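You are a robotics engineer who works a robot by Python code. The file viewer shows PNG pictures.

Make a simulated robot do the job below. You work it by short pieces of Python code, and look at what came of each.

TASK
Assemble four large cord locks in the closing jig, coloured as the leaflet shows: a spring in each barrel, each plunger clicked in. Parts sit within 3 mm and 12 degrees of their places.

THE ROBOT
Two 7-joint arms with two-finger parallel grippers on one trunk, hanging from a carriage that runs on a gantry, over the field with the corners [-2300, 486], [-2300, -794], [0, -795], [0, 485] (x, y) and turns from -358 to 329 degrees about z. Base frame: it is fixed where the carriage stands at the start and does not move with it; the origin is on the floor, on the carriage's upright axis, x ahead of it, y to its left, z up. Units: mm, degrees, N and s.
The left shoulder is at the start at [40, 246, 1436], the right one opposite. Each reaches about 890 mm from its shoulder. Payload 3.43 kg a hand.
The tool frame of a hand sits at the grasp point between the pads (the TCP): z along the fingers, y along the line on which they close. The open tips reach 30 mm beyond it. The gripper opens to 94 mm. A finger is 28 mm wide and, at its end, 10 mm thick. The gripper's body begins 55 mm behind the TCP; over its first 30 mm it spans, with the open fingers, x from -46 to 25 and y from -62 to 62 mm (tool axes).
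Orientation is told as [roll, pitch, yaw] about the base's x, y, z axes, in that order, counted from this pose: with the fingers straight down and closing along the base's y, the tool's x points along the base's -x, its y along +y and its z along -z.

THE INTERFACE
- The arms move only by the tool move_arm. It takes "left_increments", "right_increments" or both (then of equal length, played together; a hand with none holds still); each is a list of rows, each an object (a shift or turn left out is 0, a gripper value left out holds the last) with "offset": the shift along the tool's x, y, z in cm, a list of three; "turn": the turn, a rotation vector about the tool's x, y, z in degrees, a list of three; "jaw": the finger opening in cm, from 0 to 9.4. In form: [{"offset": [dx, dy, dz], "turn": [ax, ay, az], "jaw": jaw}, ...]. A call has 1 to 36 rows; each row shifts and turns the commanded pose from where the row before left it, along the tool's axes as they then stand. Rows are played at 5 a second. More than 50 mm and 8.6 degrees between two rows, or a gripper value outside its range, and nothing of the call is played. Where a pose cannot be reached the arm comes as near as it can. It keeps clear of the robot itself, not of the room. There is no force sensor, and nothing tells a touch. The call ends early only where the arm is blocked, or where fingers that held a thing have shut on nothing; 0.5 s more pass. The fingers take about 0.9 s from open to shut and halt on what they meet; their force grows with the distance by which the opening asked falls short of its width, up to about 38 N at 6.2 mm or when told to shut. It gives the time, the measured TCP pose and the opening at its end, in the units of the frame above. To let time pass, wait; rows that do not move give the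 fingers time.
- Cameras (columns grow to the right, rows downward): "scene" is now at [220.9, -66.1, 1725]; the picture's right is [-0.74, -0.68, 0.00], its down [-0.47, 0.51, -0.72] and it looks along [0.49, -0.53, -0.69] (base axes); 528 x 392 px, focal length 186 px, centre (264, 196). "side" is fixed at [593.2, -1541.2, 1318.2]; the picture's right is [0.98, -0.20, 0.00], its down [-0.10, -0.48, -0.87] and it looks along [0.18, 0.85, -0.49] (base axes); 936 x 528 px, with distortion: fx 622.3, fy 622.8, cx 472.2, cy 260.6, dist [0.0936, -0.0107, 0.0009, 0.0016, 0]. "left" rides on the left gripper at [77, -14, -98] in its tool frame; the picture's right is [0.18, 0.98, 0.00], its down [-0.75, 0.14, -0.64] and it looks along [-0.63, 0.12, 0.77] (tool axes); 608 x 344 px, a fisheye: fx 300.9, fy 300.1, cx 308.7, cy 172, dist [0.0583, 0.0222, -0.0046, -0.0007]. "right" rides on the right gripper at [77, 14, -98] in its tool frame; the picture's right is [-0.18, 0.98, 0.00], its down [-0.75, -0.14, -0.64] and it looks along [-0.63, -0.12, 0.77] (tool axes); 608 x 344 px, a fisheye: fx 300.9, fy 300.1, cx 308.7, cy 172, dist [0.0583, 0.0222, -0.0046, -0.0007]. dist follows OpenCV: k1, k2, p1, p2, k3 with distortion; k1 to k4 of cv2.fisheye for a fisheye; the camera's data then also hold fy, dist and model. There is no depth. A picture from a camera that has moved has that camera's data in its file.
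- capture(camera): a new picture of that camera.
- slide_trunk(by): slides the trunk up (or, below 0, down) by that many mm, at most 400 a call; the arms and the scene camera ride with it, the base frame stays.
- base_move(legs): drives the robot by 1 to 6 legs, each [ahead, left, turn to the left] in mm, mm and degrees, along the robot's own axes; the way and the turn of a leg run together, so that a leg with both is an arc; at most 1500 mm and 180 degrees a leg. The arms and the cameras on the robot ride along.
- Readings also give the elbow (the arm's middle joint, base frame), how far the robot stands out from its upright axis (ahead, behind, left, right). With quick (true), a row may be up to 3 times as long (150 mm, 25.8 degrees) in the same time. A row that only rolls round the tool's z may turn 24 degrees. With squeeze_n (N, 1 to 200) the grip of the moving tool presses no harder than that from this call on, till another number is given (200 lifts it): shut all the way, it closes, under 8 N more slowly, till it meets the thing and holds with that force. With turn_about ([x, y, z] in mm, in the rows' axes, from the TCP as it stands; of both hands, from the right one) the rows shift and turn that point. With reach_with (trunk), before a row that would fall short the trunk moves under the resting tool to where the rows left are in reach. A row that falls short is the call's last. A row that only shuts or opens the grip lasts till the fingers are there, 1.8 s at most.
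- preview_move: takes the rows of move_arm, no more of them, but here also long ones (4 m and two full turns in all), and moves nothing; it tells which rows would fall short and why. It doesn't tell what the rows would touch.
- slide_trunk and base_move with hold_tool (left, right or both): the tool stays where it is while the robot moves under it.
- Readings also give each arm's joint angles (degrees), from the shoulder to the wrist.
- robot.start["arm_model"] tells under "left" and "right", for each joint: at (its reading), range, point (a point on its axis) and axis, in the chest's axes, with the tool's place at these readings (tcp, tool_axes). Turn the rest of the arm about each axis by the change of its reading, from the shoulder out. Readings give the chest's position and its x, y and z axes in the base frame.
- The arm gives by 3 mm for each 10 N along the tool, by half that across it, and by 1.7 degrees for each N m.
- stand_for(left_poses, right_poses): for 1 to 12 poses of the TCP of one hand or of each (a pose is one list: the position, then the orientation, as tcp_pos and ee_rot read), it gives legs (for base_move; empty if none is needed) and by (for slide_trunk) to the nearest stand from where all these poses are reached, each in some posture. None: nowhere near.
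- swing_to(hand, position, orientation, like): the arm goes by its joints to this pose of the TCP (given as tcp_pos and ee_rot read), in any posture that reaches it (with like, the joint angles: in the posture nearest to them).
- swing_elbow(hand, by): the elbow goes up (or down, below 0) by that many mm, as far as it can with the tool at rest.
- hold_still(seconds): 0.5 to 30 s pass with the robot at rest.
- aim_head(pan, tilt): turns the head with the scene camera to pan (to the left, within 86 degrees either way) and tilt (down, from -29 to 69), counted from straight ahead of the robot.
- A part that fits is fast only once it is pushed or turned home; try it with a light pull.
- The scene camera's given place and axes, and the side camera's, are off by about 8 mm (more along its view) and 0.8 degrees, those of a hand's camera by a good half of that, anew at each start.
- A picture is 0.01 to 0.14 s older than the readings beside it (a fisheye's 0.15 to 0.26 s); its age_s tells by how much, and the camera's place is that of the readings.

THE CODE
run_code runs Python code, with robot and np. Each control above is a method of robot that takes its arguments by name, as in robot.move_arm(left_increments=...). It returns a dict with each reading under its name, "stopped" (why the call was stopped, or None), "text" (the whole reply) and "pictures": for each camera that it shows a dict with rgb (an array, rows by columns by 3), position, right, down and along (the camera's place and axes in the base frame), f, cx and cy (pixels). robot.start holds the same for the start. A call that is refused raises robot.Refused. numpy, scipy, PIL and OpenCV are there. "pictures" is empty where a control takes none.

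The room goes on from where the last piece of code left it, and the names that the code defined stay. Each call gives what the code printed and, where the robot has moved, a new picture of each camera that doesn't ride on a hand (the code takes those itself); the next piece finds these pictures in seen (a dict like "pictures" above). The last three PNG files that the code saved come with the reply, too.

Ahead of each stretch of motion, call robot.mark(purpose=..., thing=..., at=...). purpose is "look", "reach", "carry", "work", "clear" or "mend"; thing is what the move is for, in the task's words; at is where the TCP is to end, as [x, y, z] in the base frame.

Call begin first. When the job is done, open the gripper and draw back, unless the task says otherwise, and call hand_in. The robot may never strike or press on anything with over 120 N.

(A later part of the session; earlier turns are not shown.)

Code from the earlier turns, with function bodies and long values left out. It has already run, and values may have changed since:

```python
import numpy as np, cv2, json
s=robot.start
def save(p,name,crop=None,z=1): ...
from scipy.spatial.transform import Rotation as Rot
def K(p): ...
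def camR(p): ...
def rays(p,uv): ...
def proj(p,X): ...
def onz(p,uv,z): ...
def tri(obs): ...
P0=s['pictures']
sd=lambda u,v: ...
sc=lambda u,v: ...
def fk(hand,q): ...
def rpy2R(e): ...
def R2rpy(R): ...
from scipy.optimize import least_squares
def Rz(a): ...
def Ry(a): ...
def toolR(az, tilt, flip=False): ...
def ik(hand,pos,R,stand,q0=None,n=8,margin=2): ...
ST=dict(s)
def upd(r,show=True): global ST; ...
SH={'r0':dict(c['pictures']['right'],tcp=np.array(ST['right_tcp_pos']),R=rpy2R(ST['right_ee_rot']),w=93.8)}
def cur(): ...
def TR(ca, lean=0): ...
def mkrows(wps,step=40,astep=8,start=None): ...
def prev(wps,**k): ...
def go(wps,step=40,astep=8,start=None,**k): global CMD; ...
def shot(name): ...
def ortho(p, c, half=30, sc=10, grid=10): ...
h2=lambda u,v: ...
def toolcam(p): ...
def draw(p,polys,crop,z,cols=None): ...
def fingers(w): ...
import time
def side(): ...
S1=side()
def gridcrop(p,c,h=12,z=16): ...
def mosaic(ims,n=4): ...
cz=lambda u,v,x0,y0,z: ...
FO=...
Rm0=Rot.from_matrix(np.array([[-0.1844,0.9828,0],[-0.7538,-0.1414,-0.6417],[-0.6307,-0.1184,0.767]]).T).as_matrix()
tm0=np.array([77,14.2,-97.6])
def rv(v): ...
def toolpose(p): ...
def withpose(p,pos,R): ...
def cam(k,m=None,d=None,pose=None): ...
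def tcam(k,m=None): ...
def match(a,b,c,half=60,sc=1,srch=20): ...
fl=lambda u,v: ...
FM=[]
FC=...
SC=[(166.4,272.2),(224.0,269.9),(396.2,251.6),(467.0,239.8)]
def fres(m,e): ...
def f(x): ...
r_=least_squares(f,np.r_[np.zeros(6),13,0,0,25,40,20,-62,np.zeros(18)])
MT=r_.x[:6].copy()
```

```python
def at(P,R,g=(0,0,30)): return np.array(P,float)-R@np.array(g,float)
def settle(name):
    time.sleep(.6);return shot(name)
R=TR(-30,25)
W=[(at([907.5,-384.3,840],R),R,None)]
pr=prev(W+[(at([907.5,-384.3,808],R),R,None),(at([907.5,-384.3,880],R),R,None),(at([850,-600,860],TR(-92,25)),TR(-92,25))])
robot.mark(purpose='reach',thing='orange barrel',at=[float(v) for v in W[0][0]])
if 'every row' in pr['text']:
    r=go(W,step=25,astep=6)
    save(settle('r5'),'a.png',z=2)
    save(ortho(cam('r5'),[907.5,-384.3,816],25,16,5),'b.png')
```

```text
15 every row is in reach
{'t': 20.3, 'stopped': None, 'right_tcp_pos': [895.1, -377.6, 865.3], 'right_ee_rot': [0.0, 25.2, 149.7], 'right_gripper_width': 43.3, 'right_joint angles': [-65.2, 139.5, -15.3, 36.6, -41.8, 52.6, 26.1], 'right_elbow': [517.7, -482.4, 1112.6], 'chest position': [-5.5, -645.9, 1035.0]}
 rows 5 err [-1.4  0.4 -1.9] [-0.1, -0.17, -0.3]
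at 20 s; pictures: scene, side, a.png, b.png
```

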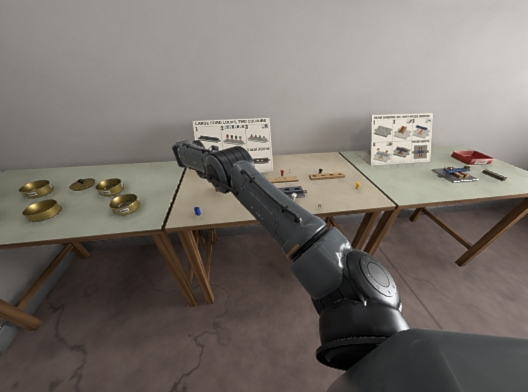

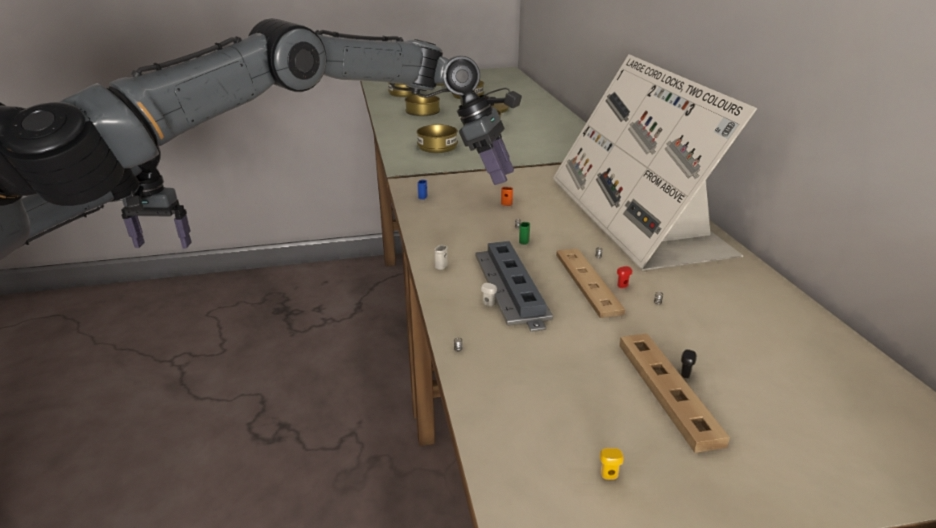

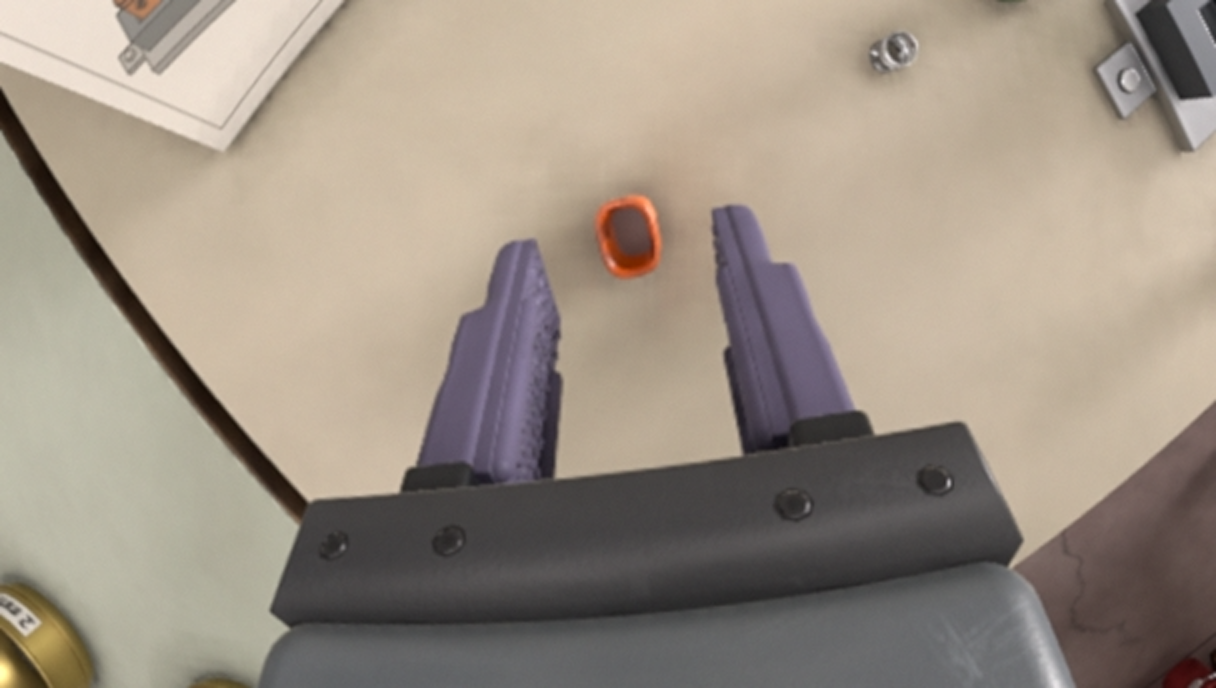

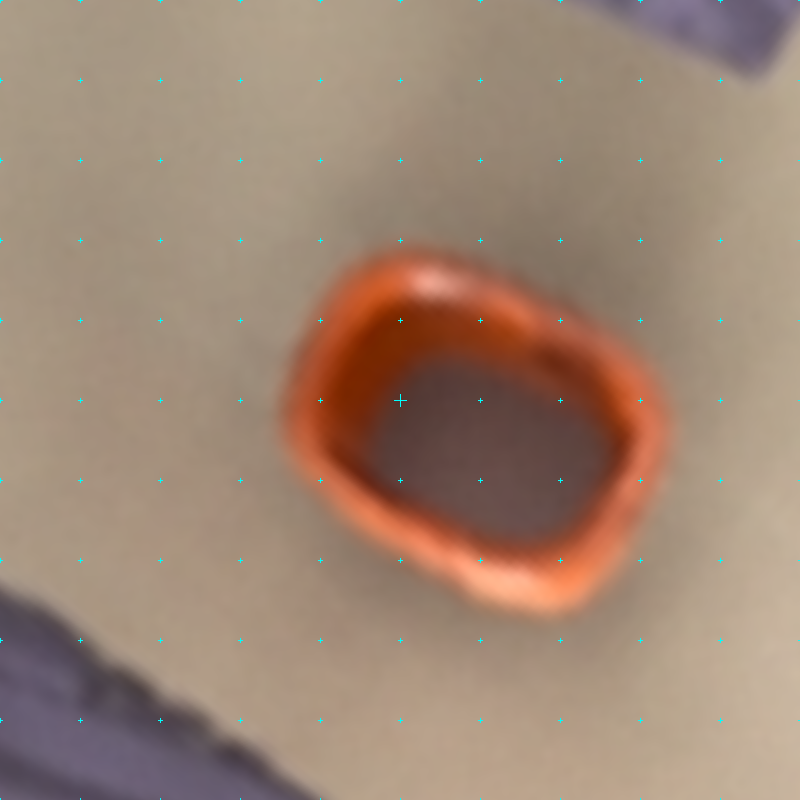

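```python
from scipy.ndimage import map_coordinates
from scipy.spatial import ConvexHull
def sup(c,yaw,L,Wd,n=4,N=64,R=None):
    t=np.linspace(0,2*np.pi,N,endpoint=False);ct,st=np.cos(t),np.sin(t)
    r=(np.abs(ct)**n+np.abs(st)**n)**(-1/n)
    X=np.c_[L/2*r*ct,Wd/2*r*st,0*t]@Rz(yaw).T
    if R is not None: X=X@R.T
    return X+c
def cent(p,box,fn):
    im=p['rgb'][box[1]:box[3],box[0]:box[2]].astype(float);w=fn(im);Y,X=np.mgrid[box[1]:box[3],box[0]:box[2]];return (w*X).sum()/w.sum(),(w*Y).sum()/w.sum()
org=lambda im:np.clip((im[...,0]-im[...,1]-30)/50,0,1)
S2=side()
print(cent(S1,(490,180,525,212),org),cent(S2,(490,180,525,212),org))
def sample(im,P): return np.stack([map_coordinates(im[...,i].astype(float),[P[...,1],P[...,0]],order=1,mode='nearest') for i in range(im.shape[2])],-1)
def hull(u):
    return u[ConvexHull(u).vertices]
def resamp(h,N=60):
    h2_=np.vstack([h,h[:1]]);d=np.r_[0,np.cumsum(np.linalg.norm(np.diff(h2_,axis=0),axis=1))];t=np.linspace(0,d[-1],N,endpoint=False)
    P=np.c_[np.interp(t,d,h2_[:,0]),np.interp(t,d,h2_[:,1])];T=np.roll(P,-1,0)-np.roll(P,1,0);T/=np.linalg.norm(T,axis=1)[:,None]
    return P,np.c_[T[:,1],-T[:,0]]
def edges(p,X,rad=2.5,N=60,feat=None):
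    P,Nn=resamp(hull(proj(p,X)),N);t=np.arange(-rad,rad+.01,.125)
    im=cv2.cvtColor(p['rgb'].astype(np.float32)/255,cv2.COLOR_RGB2Lab)*[.5,1,1] if feat is None else feat(p['rgb'].astype(float))[...,None]
    Q=P[:,None]+t[None,:,None]*Nn[:,None]
    g=sample(im,Q-.6*Nn[:,None])-sample(im,Q+.6*Nn[:,None]);g=np.linalg.norm(g,axis=-1) if feat is None else g[...,0]
    i=g.argmax(1);gm=g.max(1);w=np.clip(g-.6*gm[:,None],0,None)*(np.abs(t[None]-t[i][:,None])<1.3)+1e-9;tt=(w*t).sum(1)/w.sum(1)
    E=P+tt[:,None]*Nn;H,Wd=p['rgb'].shape[:2]
    ok=(i>0)&(i<len(t)-1)&(gm>.35*np.median(gm))&(gm>0)&(E[:,0]>2)&(E[:,1]>2)&(E[:,0]<Wd-3)&(E[:,1]<H-3)
    return E[ok]
def sdist(p,X,E):
    q=ConvexHull(proj(p,X)).equations;return (E@q[:,:2].T+q[:,2]).max(1)
def barrel(x,y,z,yaw,L=24,Wd=17.5,H=35,n=3.5): return np.vstack([sup([x,y,z],yaw,L,Wd,n),sup([x,y,z-H],yaw,L,Wd,n)])
def showfit(p,Xs,E=None,h=32,z=8):
    if not isinstance(Xs,list): Xs=[Xs]
    c=proj(p,Xs[0]).mean(0);x0,y0=int(c[0])-h,int(c[1])-h
    M=np.array([[z,0,(-x0+.5)*z-.5],[0,z,(-y0+.5)*z-.5]],float);o=cv2.warpAffine(p['rgb'],M,(2*h*z,2*h*z),flags=cv2.INTER_CUBIC)
    for X in Xs: cv2.polylines(o,[np.round((hull(proj(p,X))*z+M[:,2])*16).astype(np.int32)],True,(0,255,0),1,cv2.LINE_AA,4)
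    if E is not None:
        for e in E*z+M[:,2]: cv2.circle(o,(int(e[0]),int(e[1])),1,(255,255,0),-1)
    return o
def fit(cams,model,x0,sig,rads=(4,2.5,1.8),feat=None,keep=None):
    x0=np.array(x0,float);x=x0.copy();sig=np.array(sig,float)
    for rad in rads:
        Es=[edges(c,model(*x),rad,feat=feat) for c in cams]
        if keep: Es=[E[keep(c,E)] for c,E in zip(cams,Es)]
        def f(d):
            e=np.concatenate([sdist(c,model(*(x0+d)),E)/.4 for c,E in zip(cams,Es)]);return np.r_[np.sign(e)*np.sqrt(np.log1p(e*e)),d/sig]
        r=least_squares(f,x-x0);x=x0+r.x
    print(' fit',x.round(2).tolist(),'med',[round(float(np.median(np.abs(sdist(c,model(*x),E)))),2) for c,E in zip(cams,Es)])
    return x,[showfit(c,model(*x),E) for c,E in zip(cams,Es)],Es
xb,i1,_=fit([cam('r2'),cam('r4')],barrel,[745.5,-309.5,816,60,24,17.5,35,3.5],[5,5,5,10,2,2,3,.3])
xo,i2,_=fit([cam('r5')],barrel,[912.2,-386,xb[2],-30,24,17.5,xb[6],3.5],[5,5,.01,10,2,2,.01,1])
x4,i3,_=fit([cam('r4')],barrel,np.r_[907.5,-384.3,xo[2:]],[5,5,.01,10,.01,.01,.01,.01])
x5,i4,_=fit([cam('r2')],barrel,np.r_[848,-372,xo[2:]],[5,5,.01,10,2,2,3,.01])
save(mosaic(i1+i2+i3+i4,3),'a.png')
```

```text
(np.float64(505.7859922178988), np.float64(195.78804013925867)) (np.float64(506.611844188747), np.float64(196.0392695027974))
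 fit [744.88, -310.4, 813.7, 60.82, 23.31, 16.56, 34.38, 3.14] med [0.33, 0.15]
 fit [912.14, -385.47, 813.7, -27.97, 23.39, 17.78, 34.38, 3.15] med [0.16]
 fit [907.61, -384.56, 813.7, -27.21, 23.39, 17.78, 34.38, 3.15] med [0.16]
 fit [849.67, -373.64, 813.7, -30.62, 23.03, 17.38, 34.21, 3.15] med [0.11]
at 20 s; pictures: a.png
```

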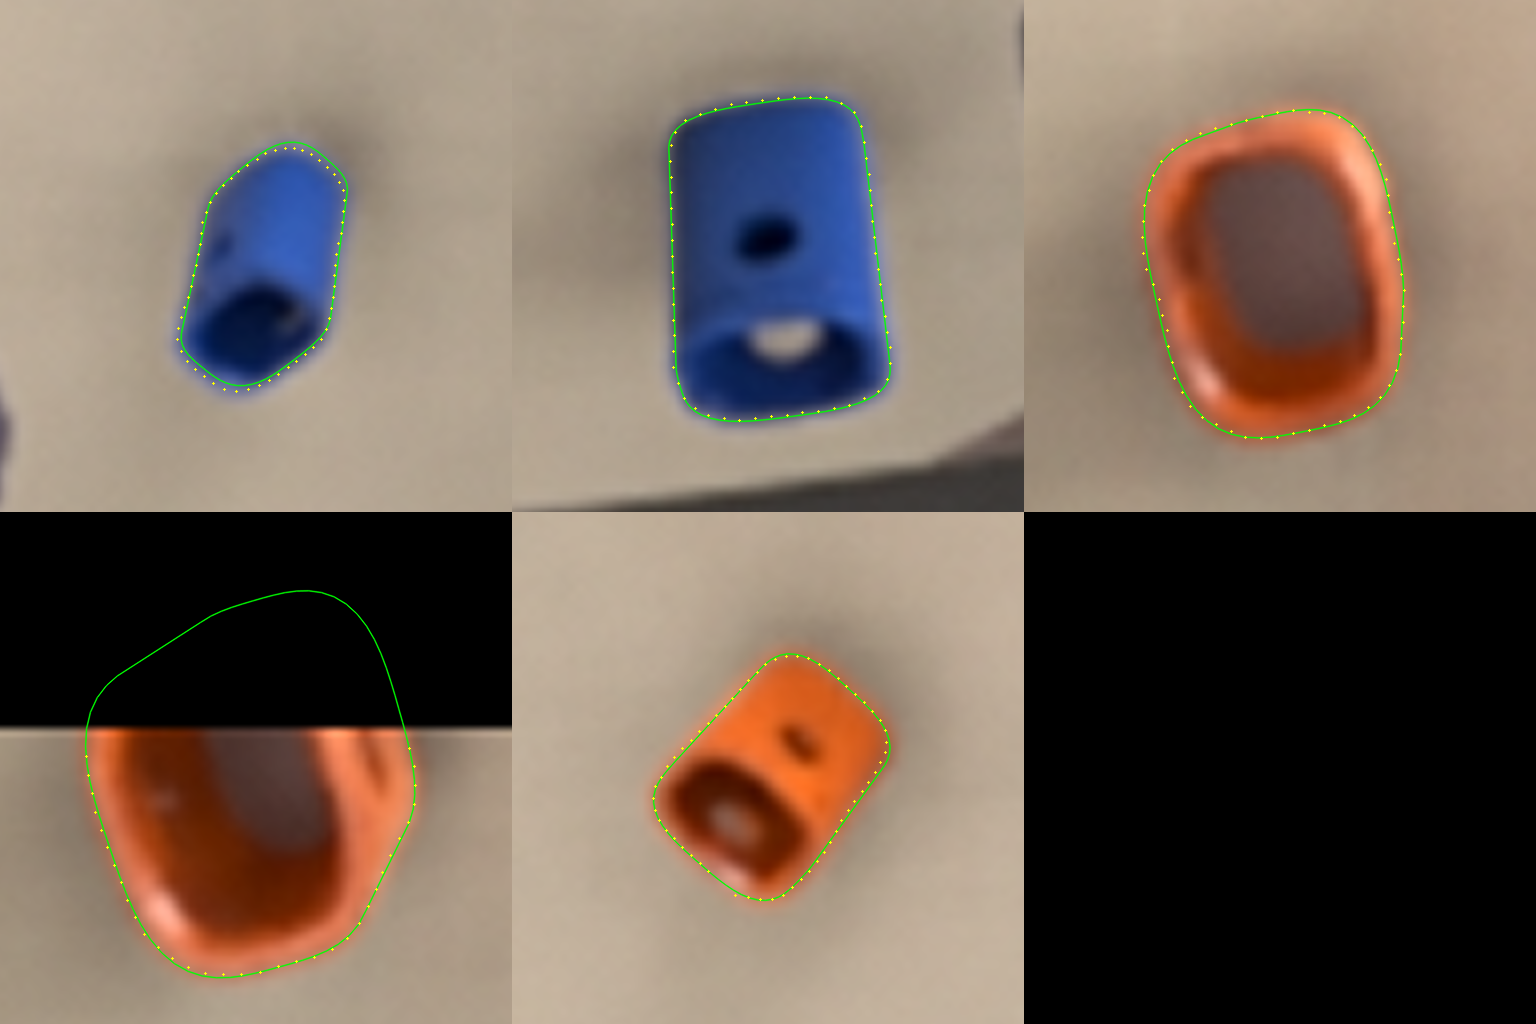

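```python
def mark(pu,th,p): robot.mark(purpose=pu,thing=th,at=[float(v) for v in p])
R=TR(-28.5,25);G=at([912.1,-385.6,806.5],R)
mark('reach','orange barrel',G)
r=go([(G+[0,0,14],R),(G+[0,0,4],R),(G,R),(G,R,0)],start=SH['r5']['tp'],squeeze_n=20)
save(settle('r6'),'a.png',z=2)
save(ortho(cam('r6'),[912.1,-385.6,814],25,16,5),'b.png')
jb=lambda u,v:cz(u,v,420,225,8)
print(tri([(P0['side'],jb(660,193)),(cam('r0'),h2(74,182)),(P0['left'],h2(19,324))]))
print(tri([(P0['side'],jb(723,310)),(cam('r0'),h2(33,128))]))
print(onz(P0['side'],[jb(660,193),jb(723,310),jb(792,435),jb(868,575)],806))
```

```text
{'t': 23.3, 'stopped': None, 'right_tcp_pos': [902.8, -378.9, 833.9], 'right_ee_rot': [-0.4, 24.6, 151.4], 'right_gripper_width': 17.3, 'right_joint angles': [-66.8, 138.9, -18.5, 39.4, -30.4, 51.1, 34.3], 'right_elbow': [525.0, -482.7, 1108.8], 'chest position': [-5.5, -644.6, 1037.0]}
 rows 4 err [1.8 0.7 0.2] [0.51, 0.18, 0.07]
(array([ 837.7, -619.6,  805.2]), [1.4, 0.9, 2.2])
(array([ 836.7, -672.3,  803.9]), [0.6, 0.6])
[[ 835.9 -622.9  806. ]
 [ 836.3 -675.   806. ]
 [ 836.9 -726.3  806. ]
 [ 837.4 -778.7  806. ]]
at 23 s; pictures: scene, side, a.png, b.png
```

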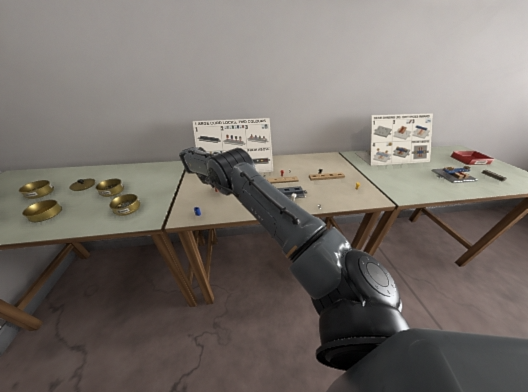

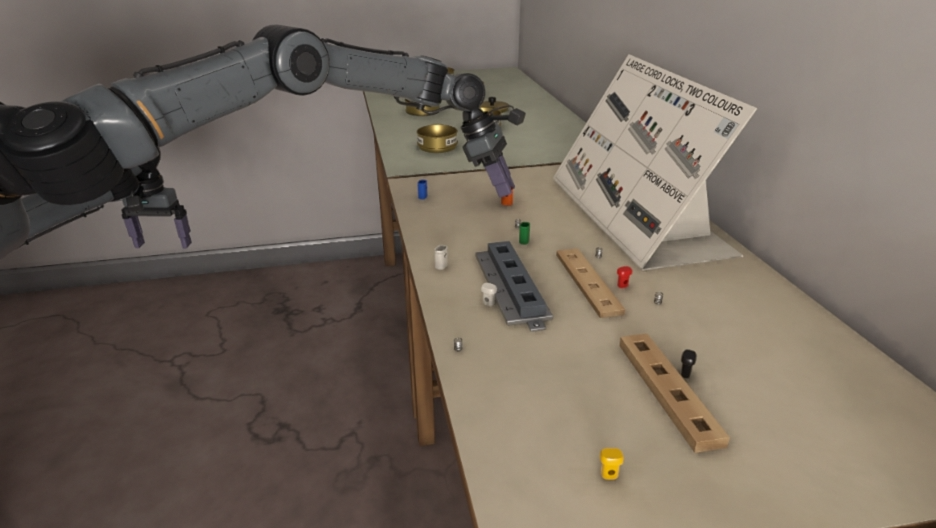

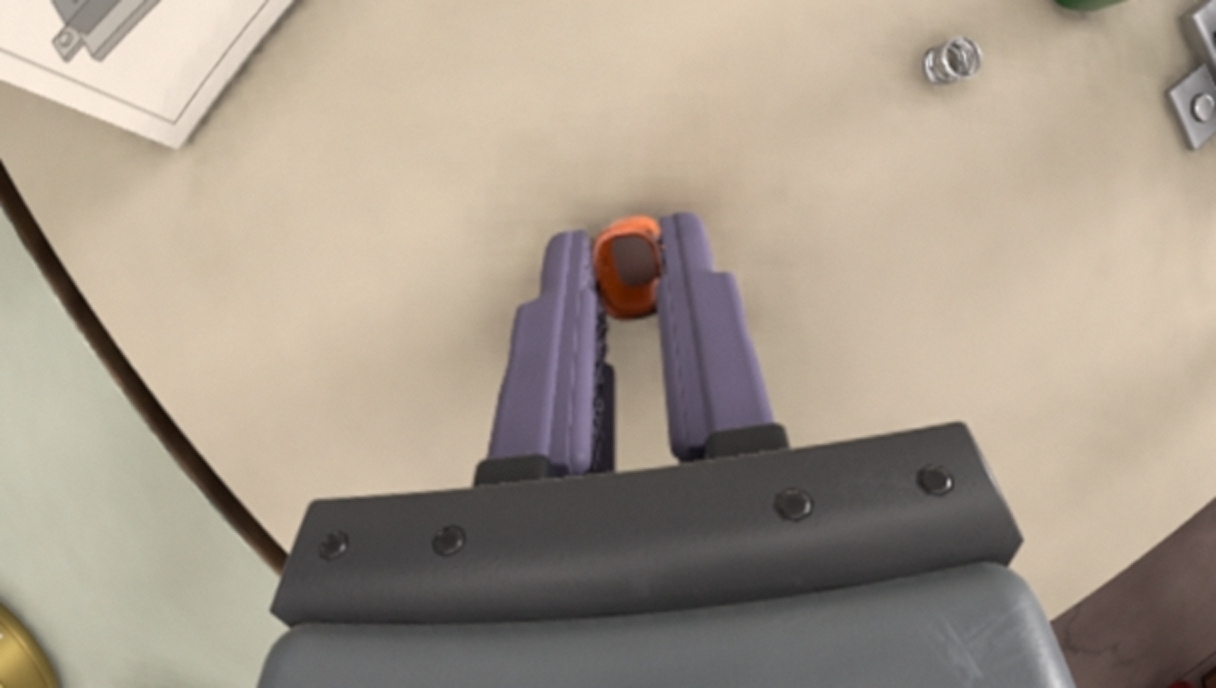

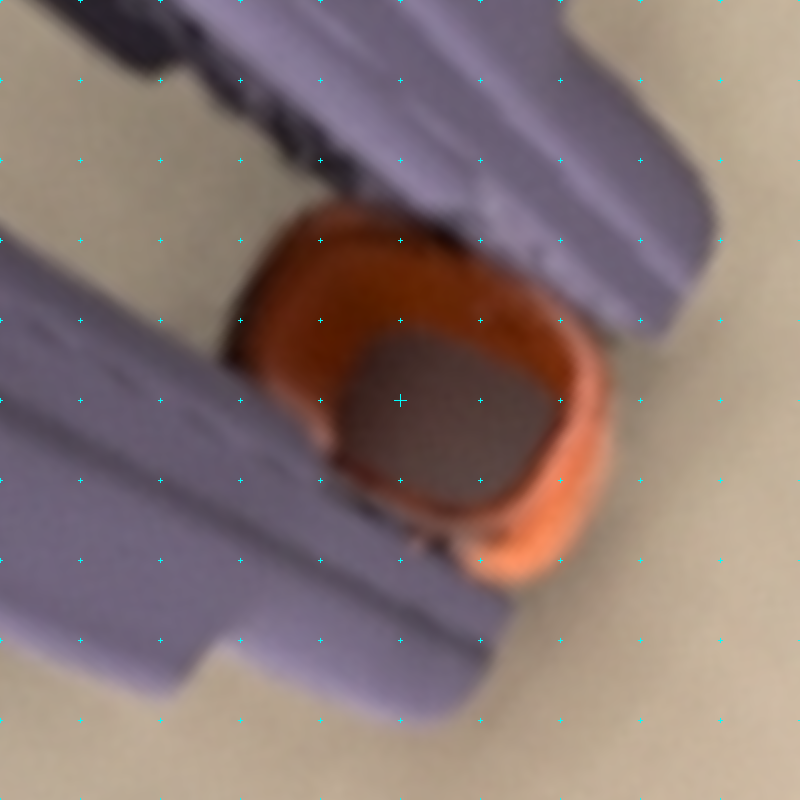

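```python
R1=TR(-89.5,25);H=at([837,-585,852],R1)
W=[(G+[0,0,15],R),(G+[-4,-6,50],R),(H+[3,14,6],R1),(H,R1),(H,R1)]
mark('carry','orange barrel',H)
r=go(W,start=CMD,step=35)
save(settle('r7'),'a.png',z=2)
save(ortho(cam('r7'),[837,-630,805],65,9,10),'b.png')
print(SH['r7']['tp'][0],SH['r6']['tp'][0],SH['r5']['tp'][0])
```

```text
{'t': 26.3, 'stopped': None, 'right_tcp_pos': [839.0, -570.7, 879.2], 'right_ee_rot': [0.1, 24.8, 90.8], 'right_gripper_width': 17.3, 'right_joint angles': [-45.9, 133.0, -30.5, 54.8, -61.6, 58.8, 57.1], 'right_elbow': [533.1, -549.9, 1169.6], 'chest position': [-5.5, -644.4, 1036.7]}
 rows 13 err [2.1 1.6 0. ] [0.2, 0.09, 0.26]
[ 838.5 -570.6  878.8] [ 902.1 -378.6  833.9] [ 895.5 -377.3  865.1]
at 26 s; pictures: scene, side, a.png, b.png
```

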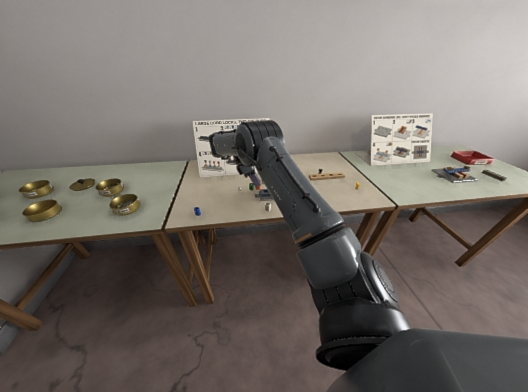

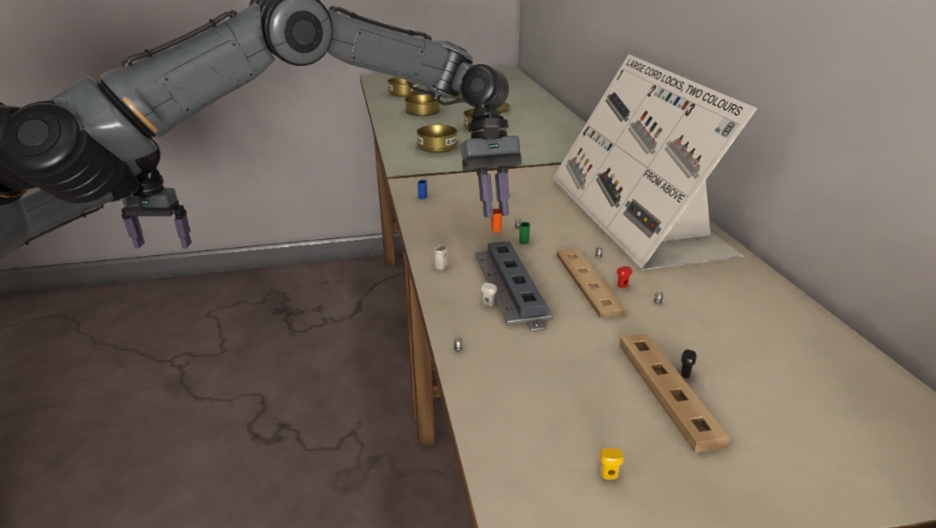

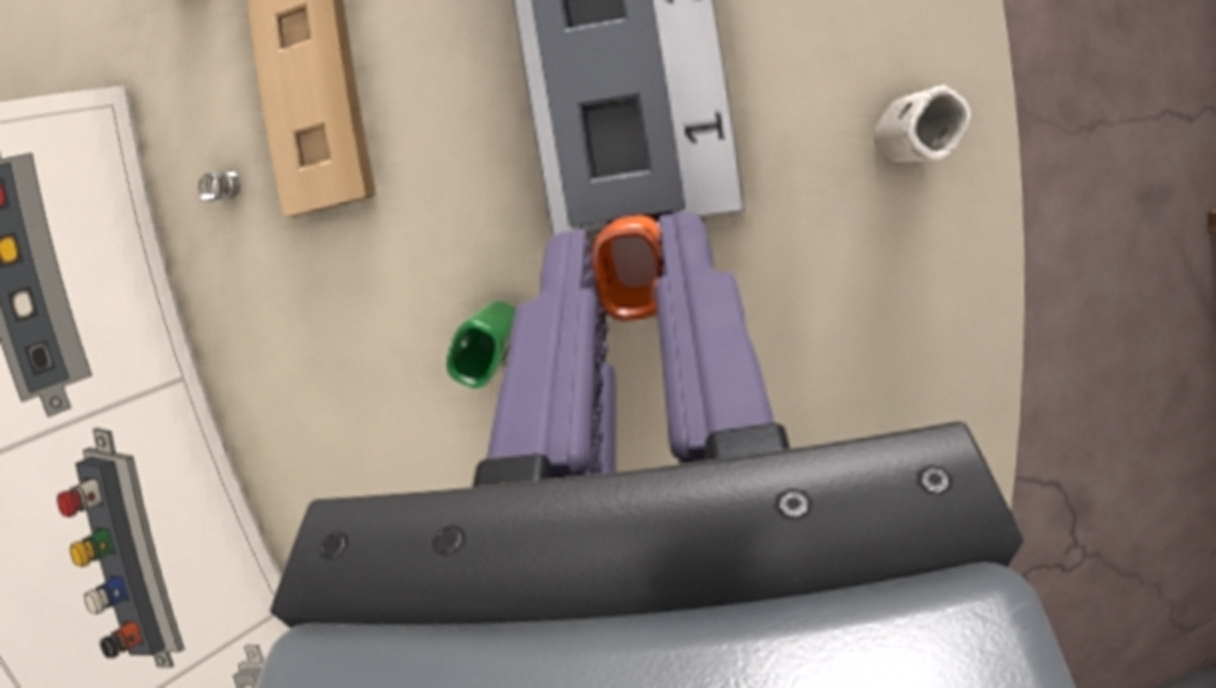

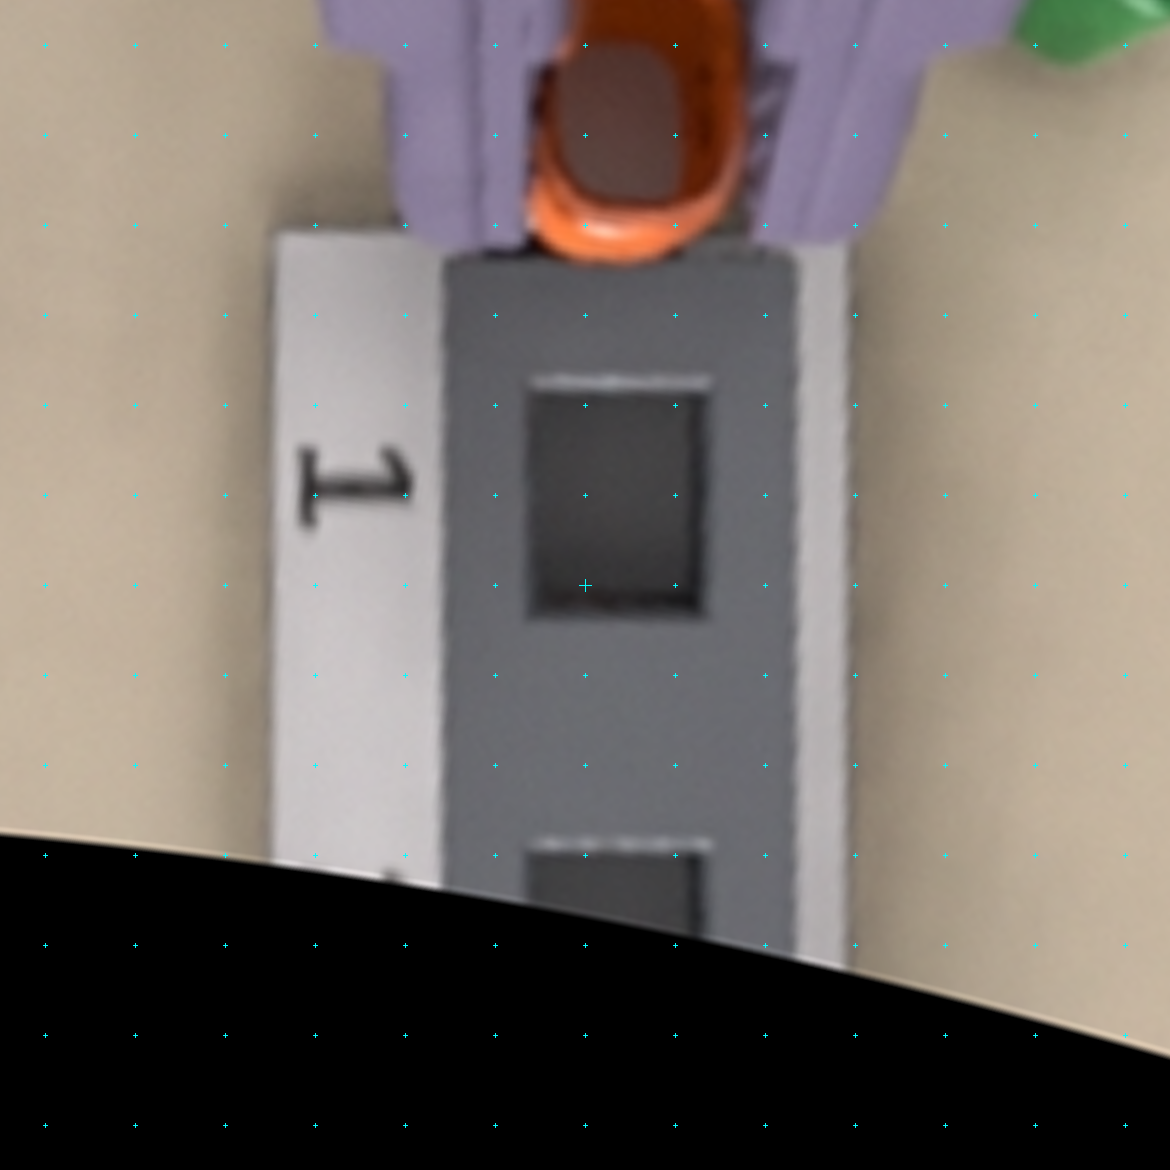

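```python
def notfinger(c,E):
    im=cv2.GaussianBlur(c['rgb'],(0,0),.7).astype(float);r_,g_,b_=im[...,0],im[...,1],im[...,2]
    m=((b_>g_*1.1)&(r_>g_*1.03)&(b_>r_*.98)&(b_<r_*1.45)).astype(np.uint8);m=cv2.dilate(cv2.morphologyEx(m,cv2.MORPH_OPEN,np.ones((3,3))),np.ones((5,5)))
    return m[np.round(E[:,1]).astype(int),np.round(E[:,0]).astype(int)]==0
xh,i1,_=fit([cam('r7')],barrel,[838.7,-583,859.4,-89.3,23.2,17.3,34.4,3.15],[3,3,.01,3,.01,.01,.01,.01],keep=notfinger)
xg,i2,_=fit([cam('r7'),cam('r0')],barrel,[897,-558,814.5,75,23.2,17.3,34.4,3.15],[9,9,5,30,.01,.01,.01,.01],rads=(6,4,2.5,1.8),keep=notfinger)
xw,i3,_=fit([cam('r7'),cam('r0')],barrel,[731,-614,814.5,55,23.2,17.3,34.4,3.15],[9,9,5,30,.01,.01,.01,.01],rads=(6,4,2.5,1.8),feat=lambda im:im[...,2])
save(mosaic(i1+i2+i3,3),'a.png')
save(mosaic([ortho(cam('r7'),[838.7,-583,859.4],20,15,5),ortho(cam('r7'),[838.7,-583,825],20,15,5),ortho(cam('r7'),[840.8,-620.4,805],20,15,5),ortho(cam('r0'),[840.8,-620.4,805],20,15,5)],2),'b.png')
save(side(),'c.png',(460,185,570,285),9)
```

```text
fit [838.9, -583.38, 859.4, -89.99, 23.2, 17.3, 34.4, 3.15] med [0.2]
 fit [900.97, -556.15, 812.31, 57.09, 23.2, 17.3, 34.4, 3.15] med [0.15, 0.43]
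 fit [734.0, -612.69, 813.97, 50.13, 23.2, 17.3, 34.4, 3.15] med [0.25, 0.41]
at 26 s; pictures: a.png, b.png, c.png
```

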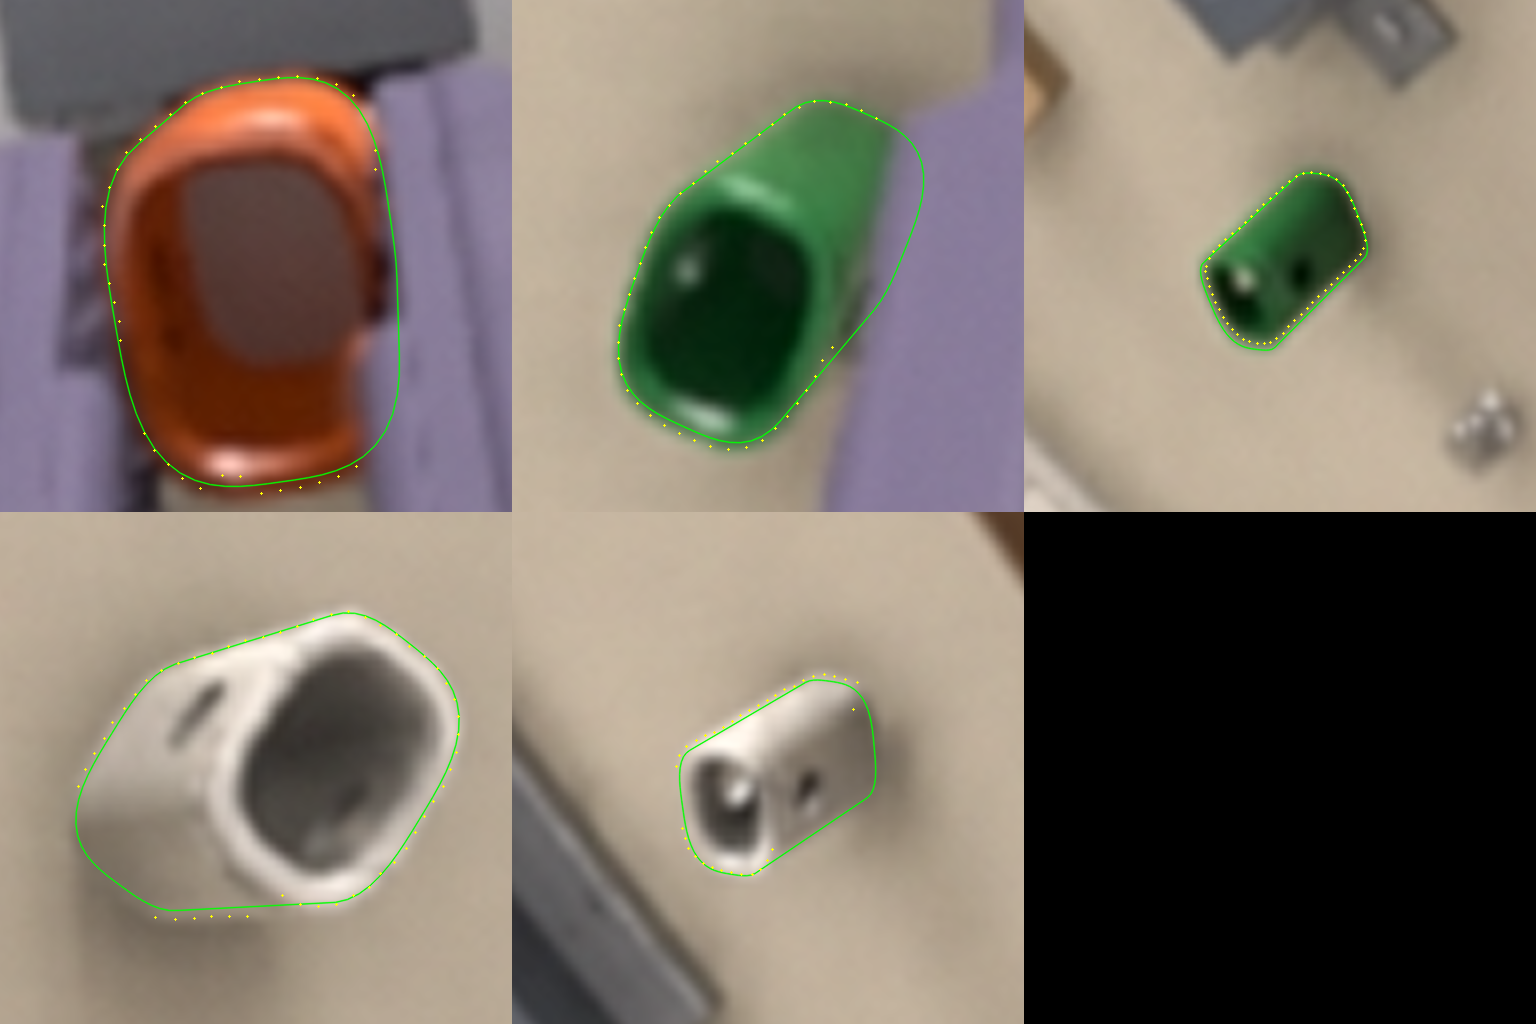

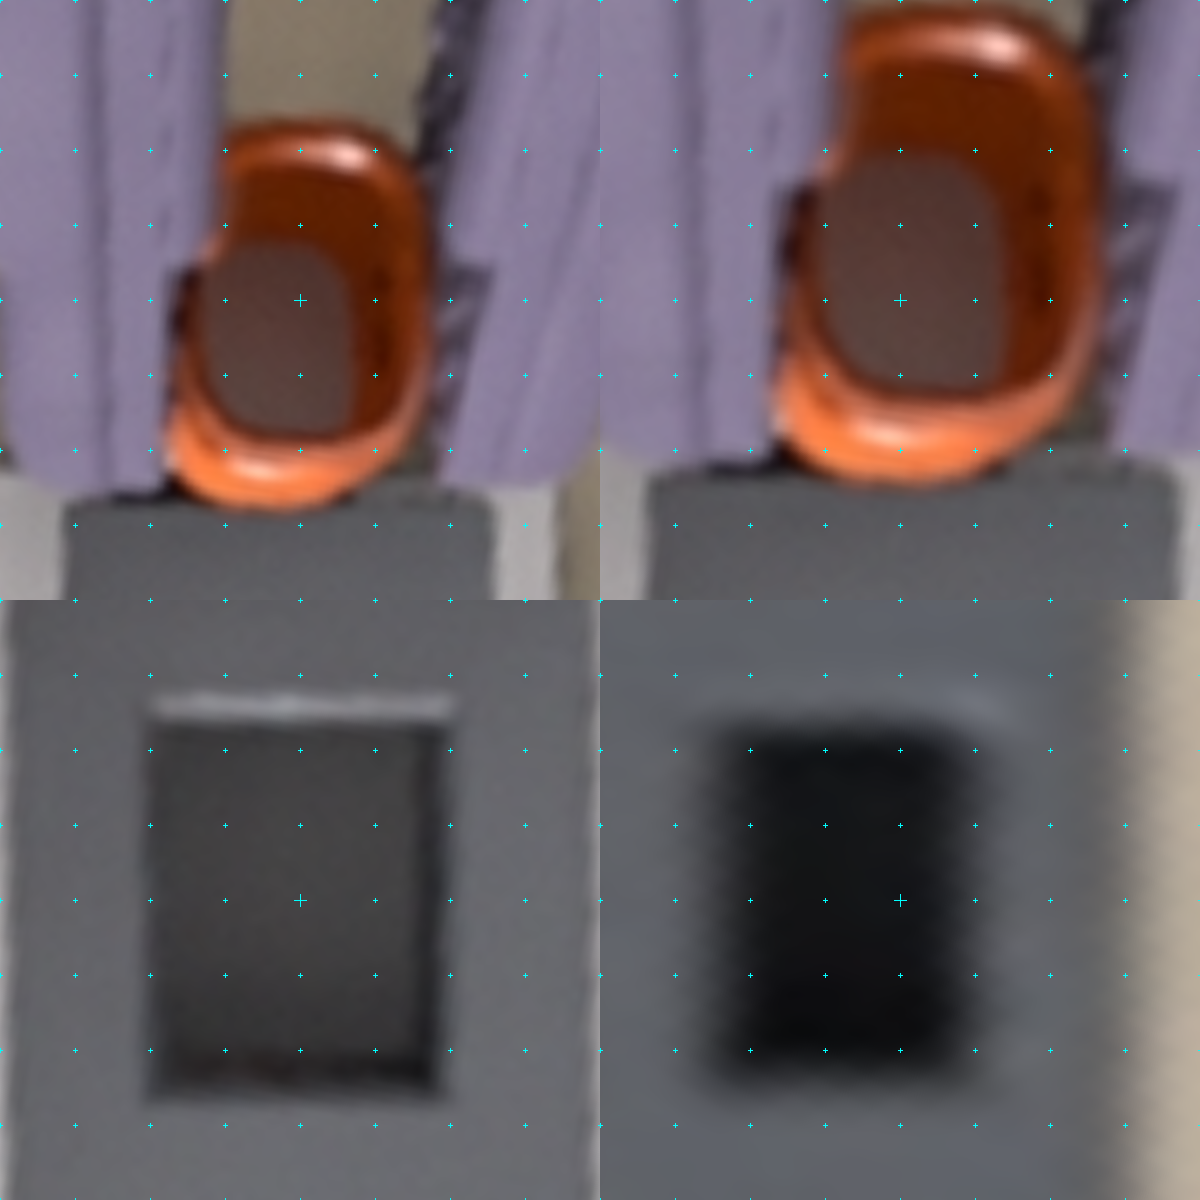

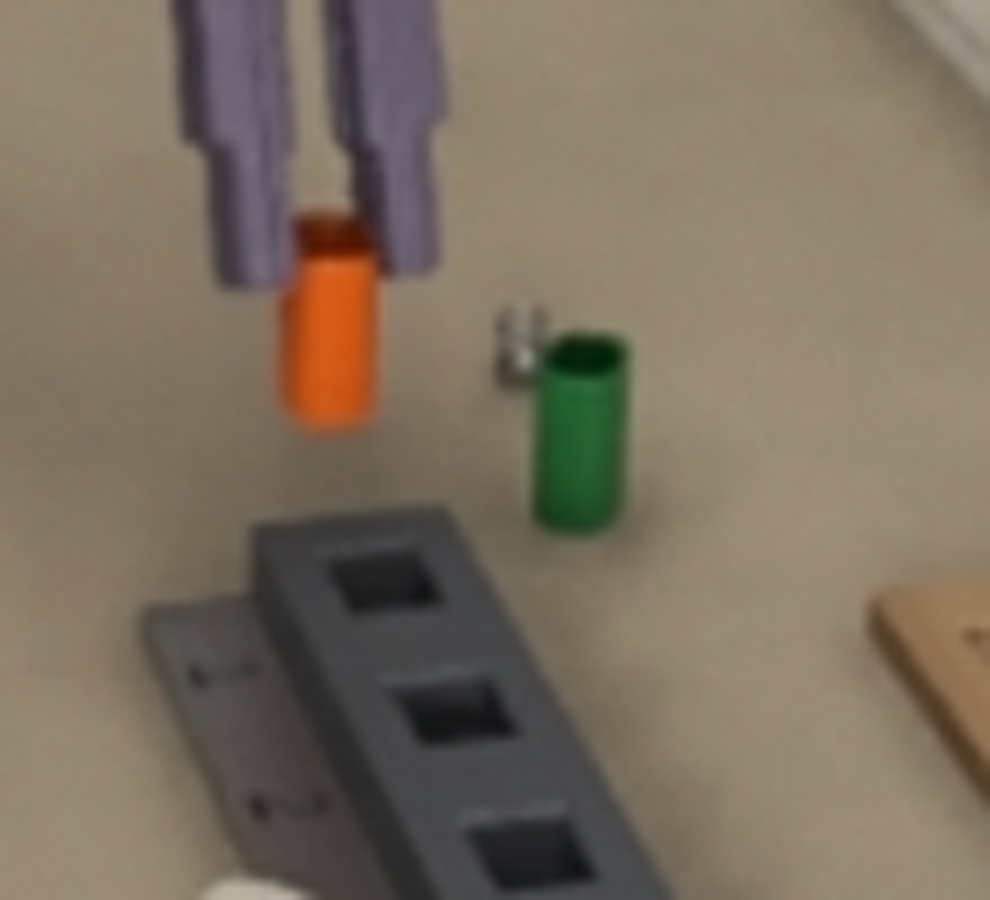

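```python
t7,R7=SH['r7']['tp']
T=t7+[1.9,-36.8,-16]
mark('carry','orange barrel',T)
r=go([(T+[-.5,8,8],R7),(T+[0,0,2],R7),(T,R7),(T,R7)],start=(t7,R7),step=20)
save(settle('r8'),'a.png',z=2);print(SH['r8']['tp'][0]-T)
save(ortho(cam('r8'),[840.8,-640.4,805],55,10,10),'b.png')
save(side(),'c.png',(460,185,570,285),9)
```

```text
{'t': 27.5, 'stopped': None, 'right_tcp_pos': [839.5, -606.0, 863.1], 'right_ee_rot': [0.1, 24.8, 90.8], 'right_gripper_width': 17.3, 'right_joint angles': [-40.6, 129.3, -32.2, 58.3, -61.4, 52.8, 56.3], 'right_elbow': [545.6, -579.5, 1173.7], 'chest position': [-5.6, -644.5, 1036.7]}
 rows 5 err [-0.9  1.4  0.3] [-0.0, -0.0, 0.04]
Traceback (most recent call last):
  File "code18", line 6, in <module>
    save(settle('r8'),'a.png',z=2);print(SH['r8']['tp'][0]-T)
                                         ~~~~~~~~^^^^^^
KeyError: 'tp'
at 28 s; pictures: scene, side, a.png
```

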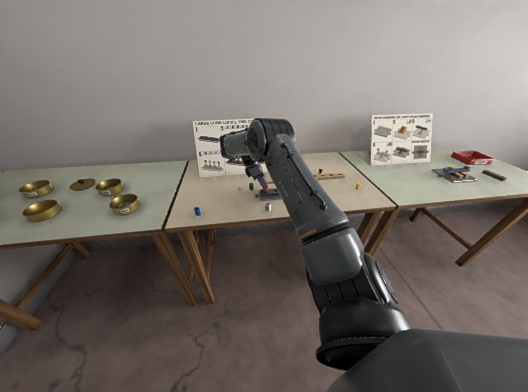

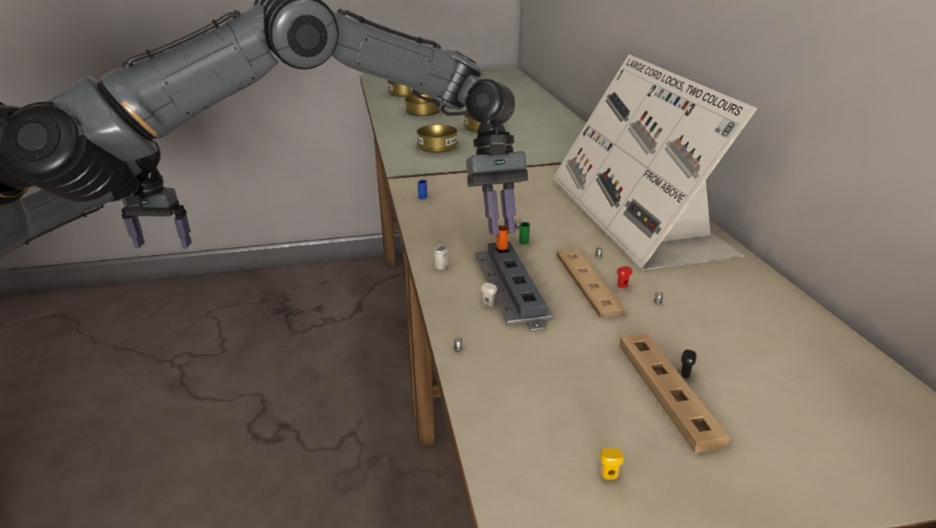

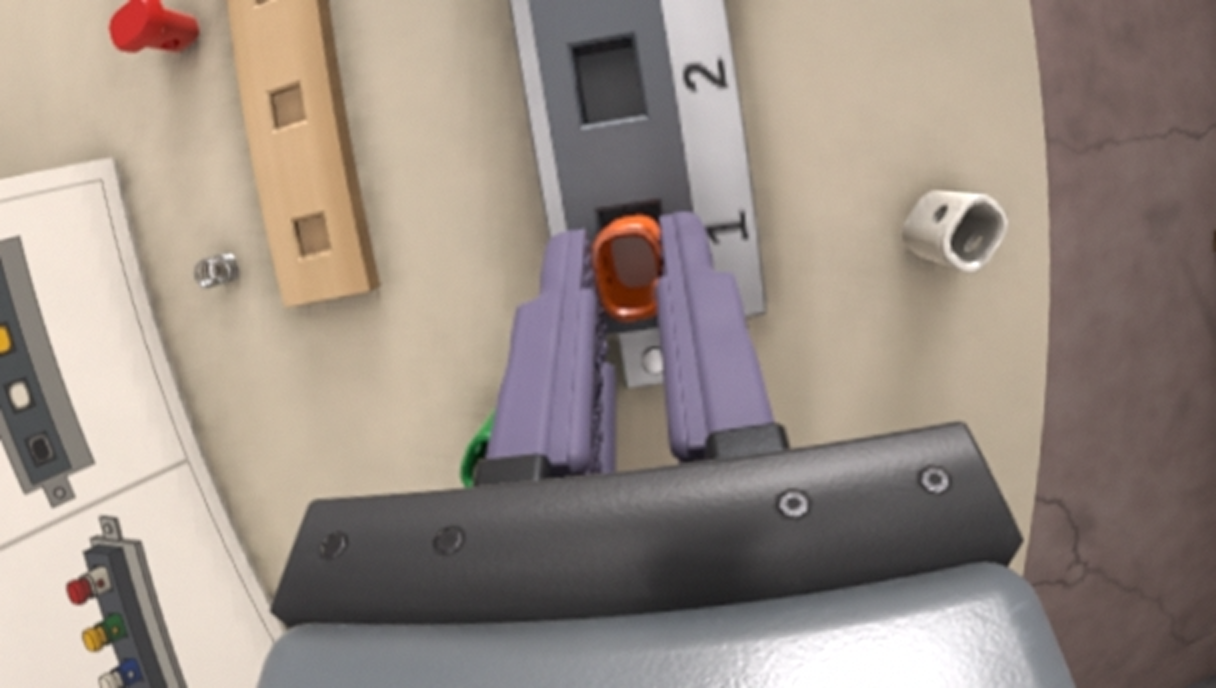

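```python
def shot(name):
    p=robot.capture(camera='right')['pictures']['right'];t,R=cur()
    SH[name]=dict(p,tcp=t,R=R,w=ST['right_gripper_width'],st=dict(ST));SH[name]['tp']=toolpose(SH[name]);return SH[name]
print(cam('r8')['tp'][0]-T)
xh,i1,_=fit([cam('r8')],barrel,[840.8,-619.5,843.6,-89.3,23.2,17.3,34.4,3.15],[3,3,.01,3,.01,.01,.01,.01],keep=notfinger)
save(mosaic([ortho(cam(k),[840.8,-640.4,804],48,8,10) for k in('r7','r8')],2),'a.png')
save(mosaic([ortho(cam('r8'),[840.8,-620.4,804],20,15,5),ortho(cam('r8'),[840.8,-671.7,804],20,15,5)],2),'b.png')
save(side(),'c.png',(470,205,540,275),12)
```

```text
[-1.   1.  -0.6]
 fit [839.51, -619.48, 843.6, -90.13, 23.2, 17.3, 34.4, 3.15] med [0.18]
at 28 s; pictures: a.png, b.png, c.png
```

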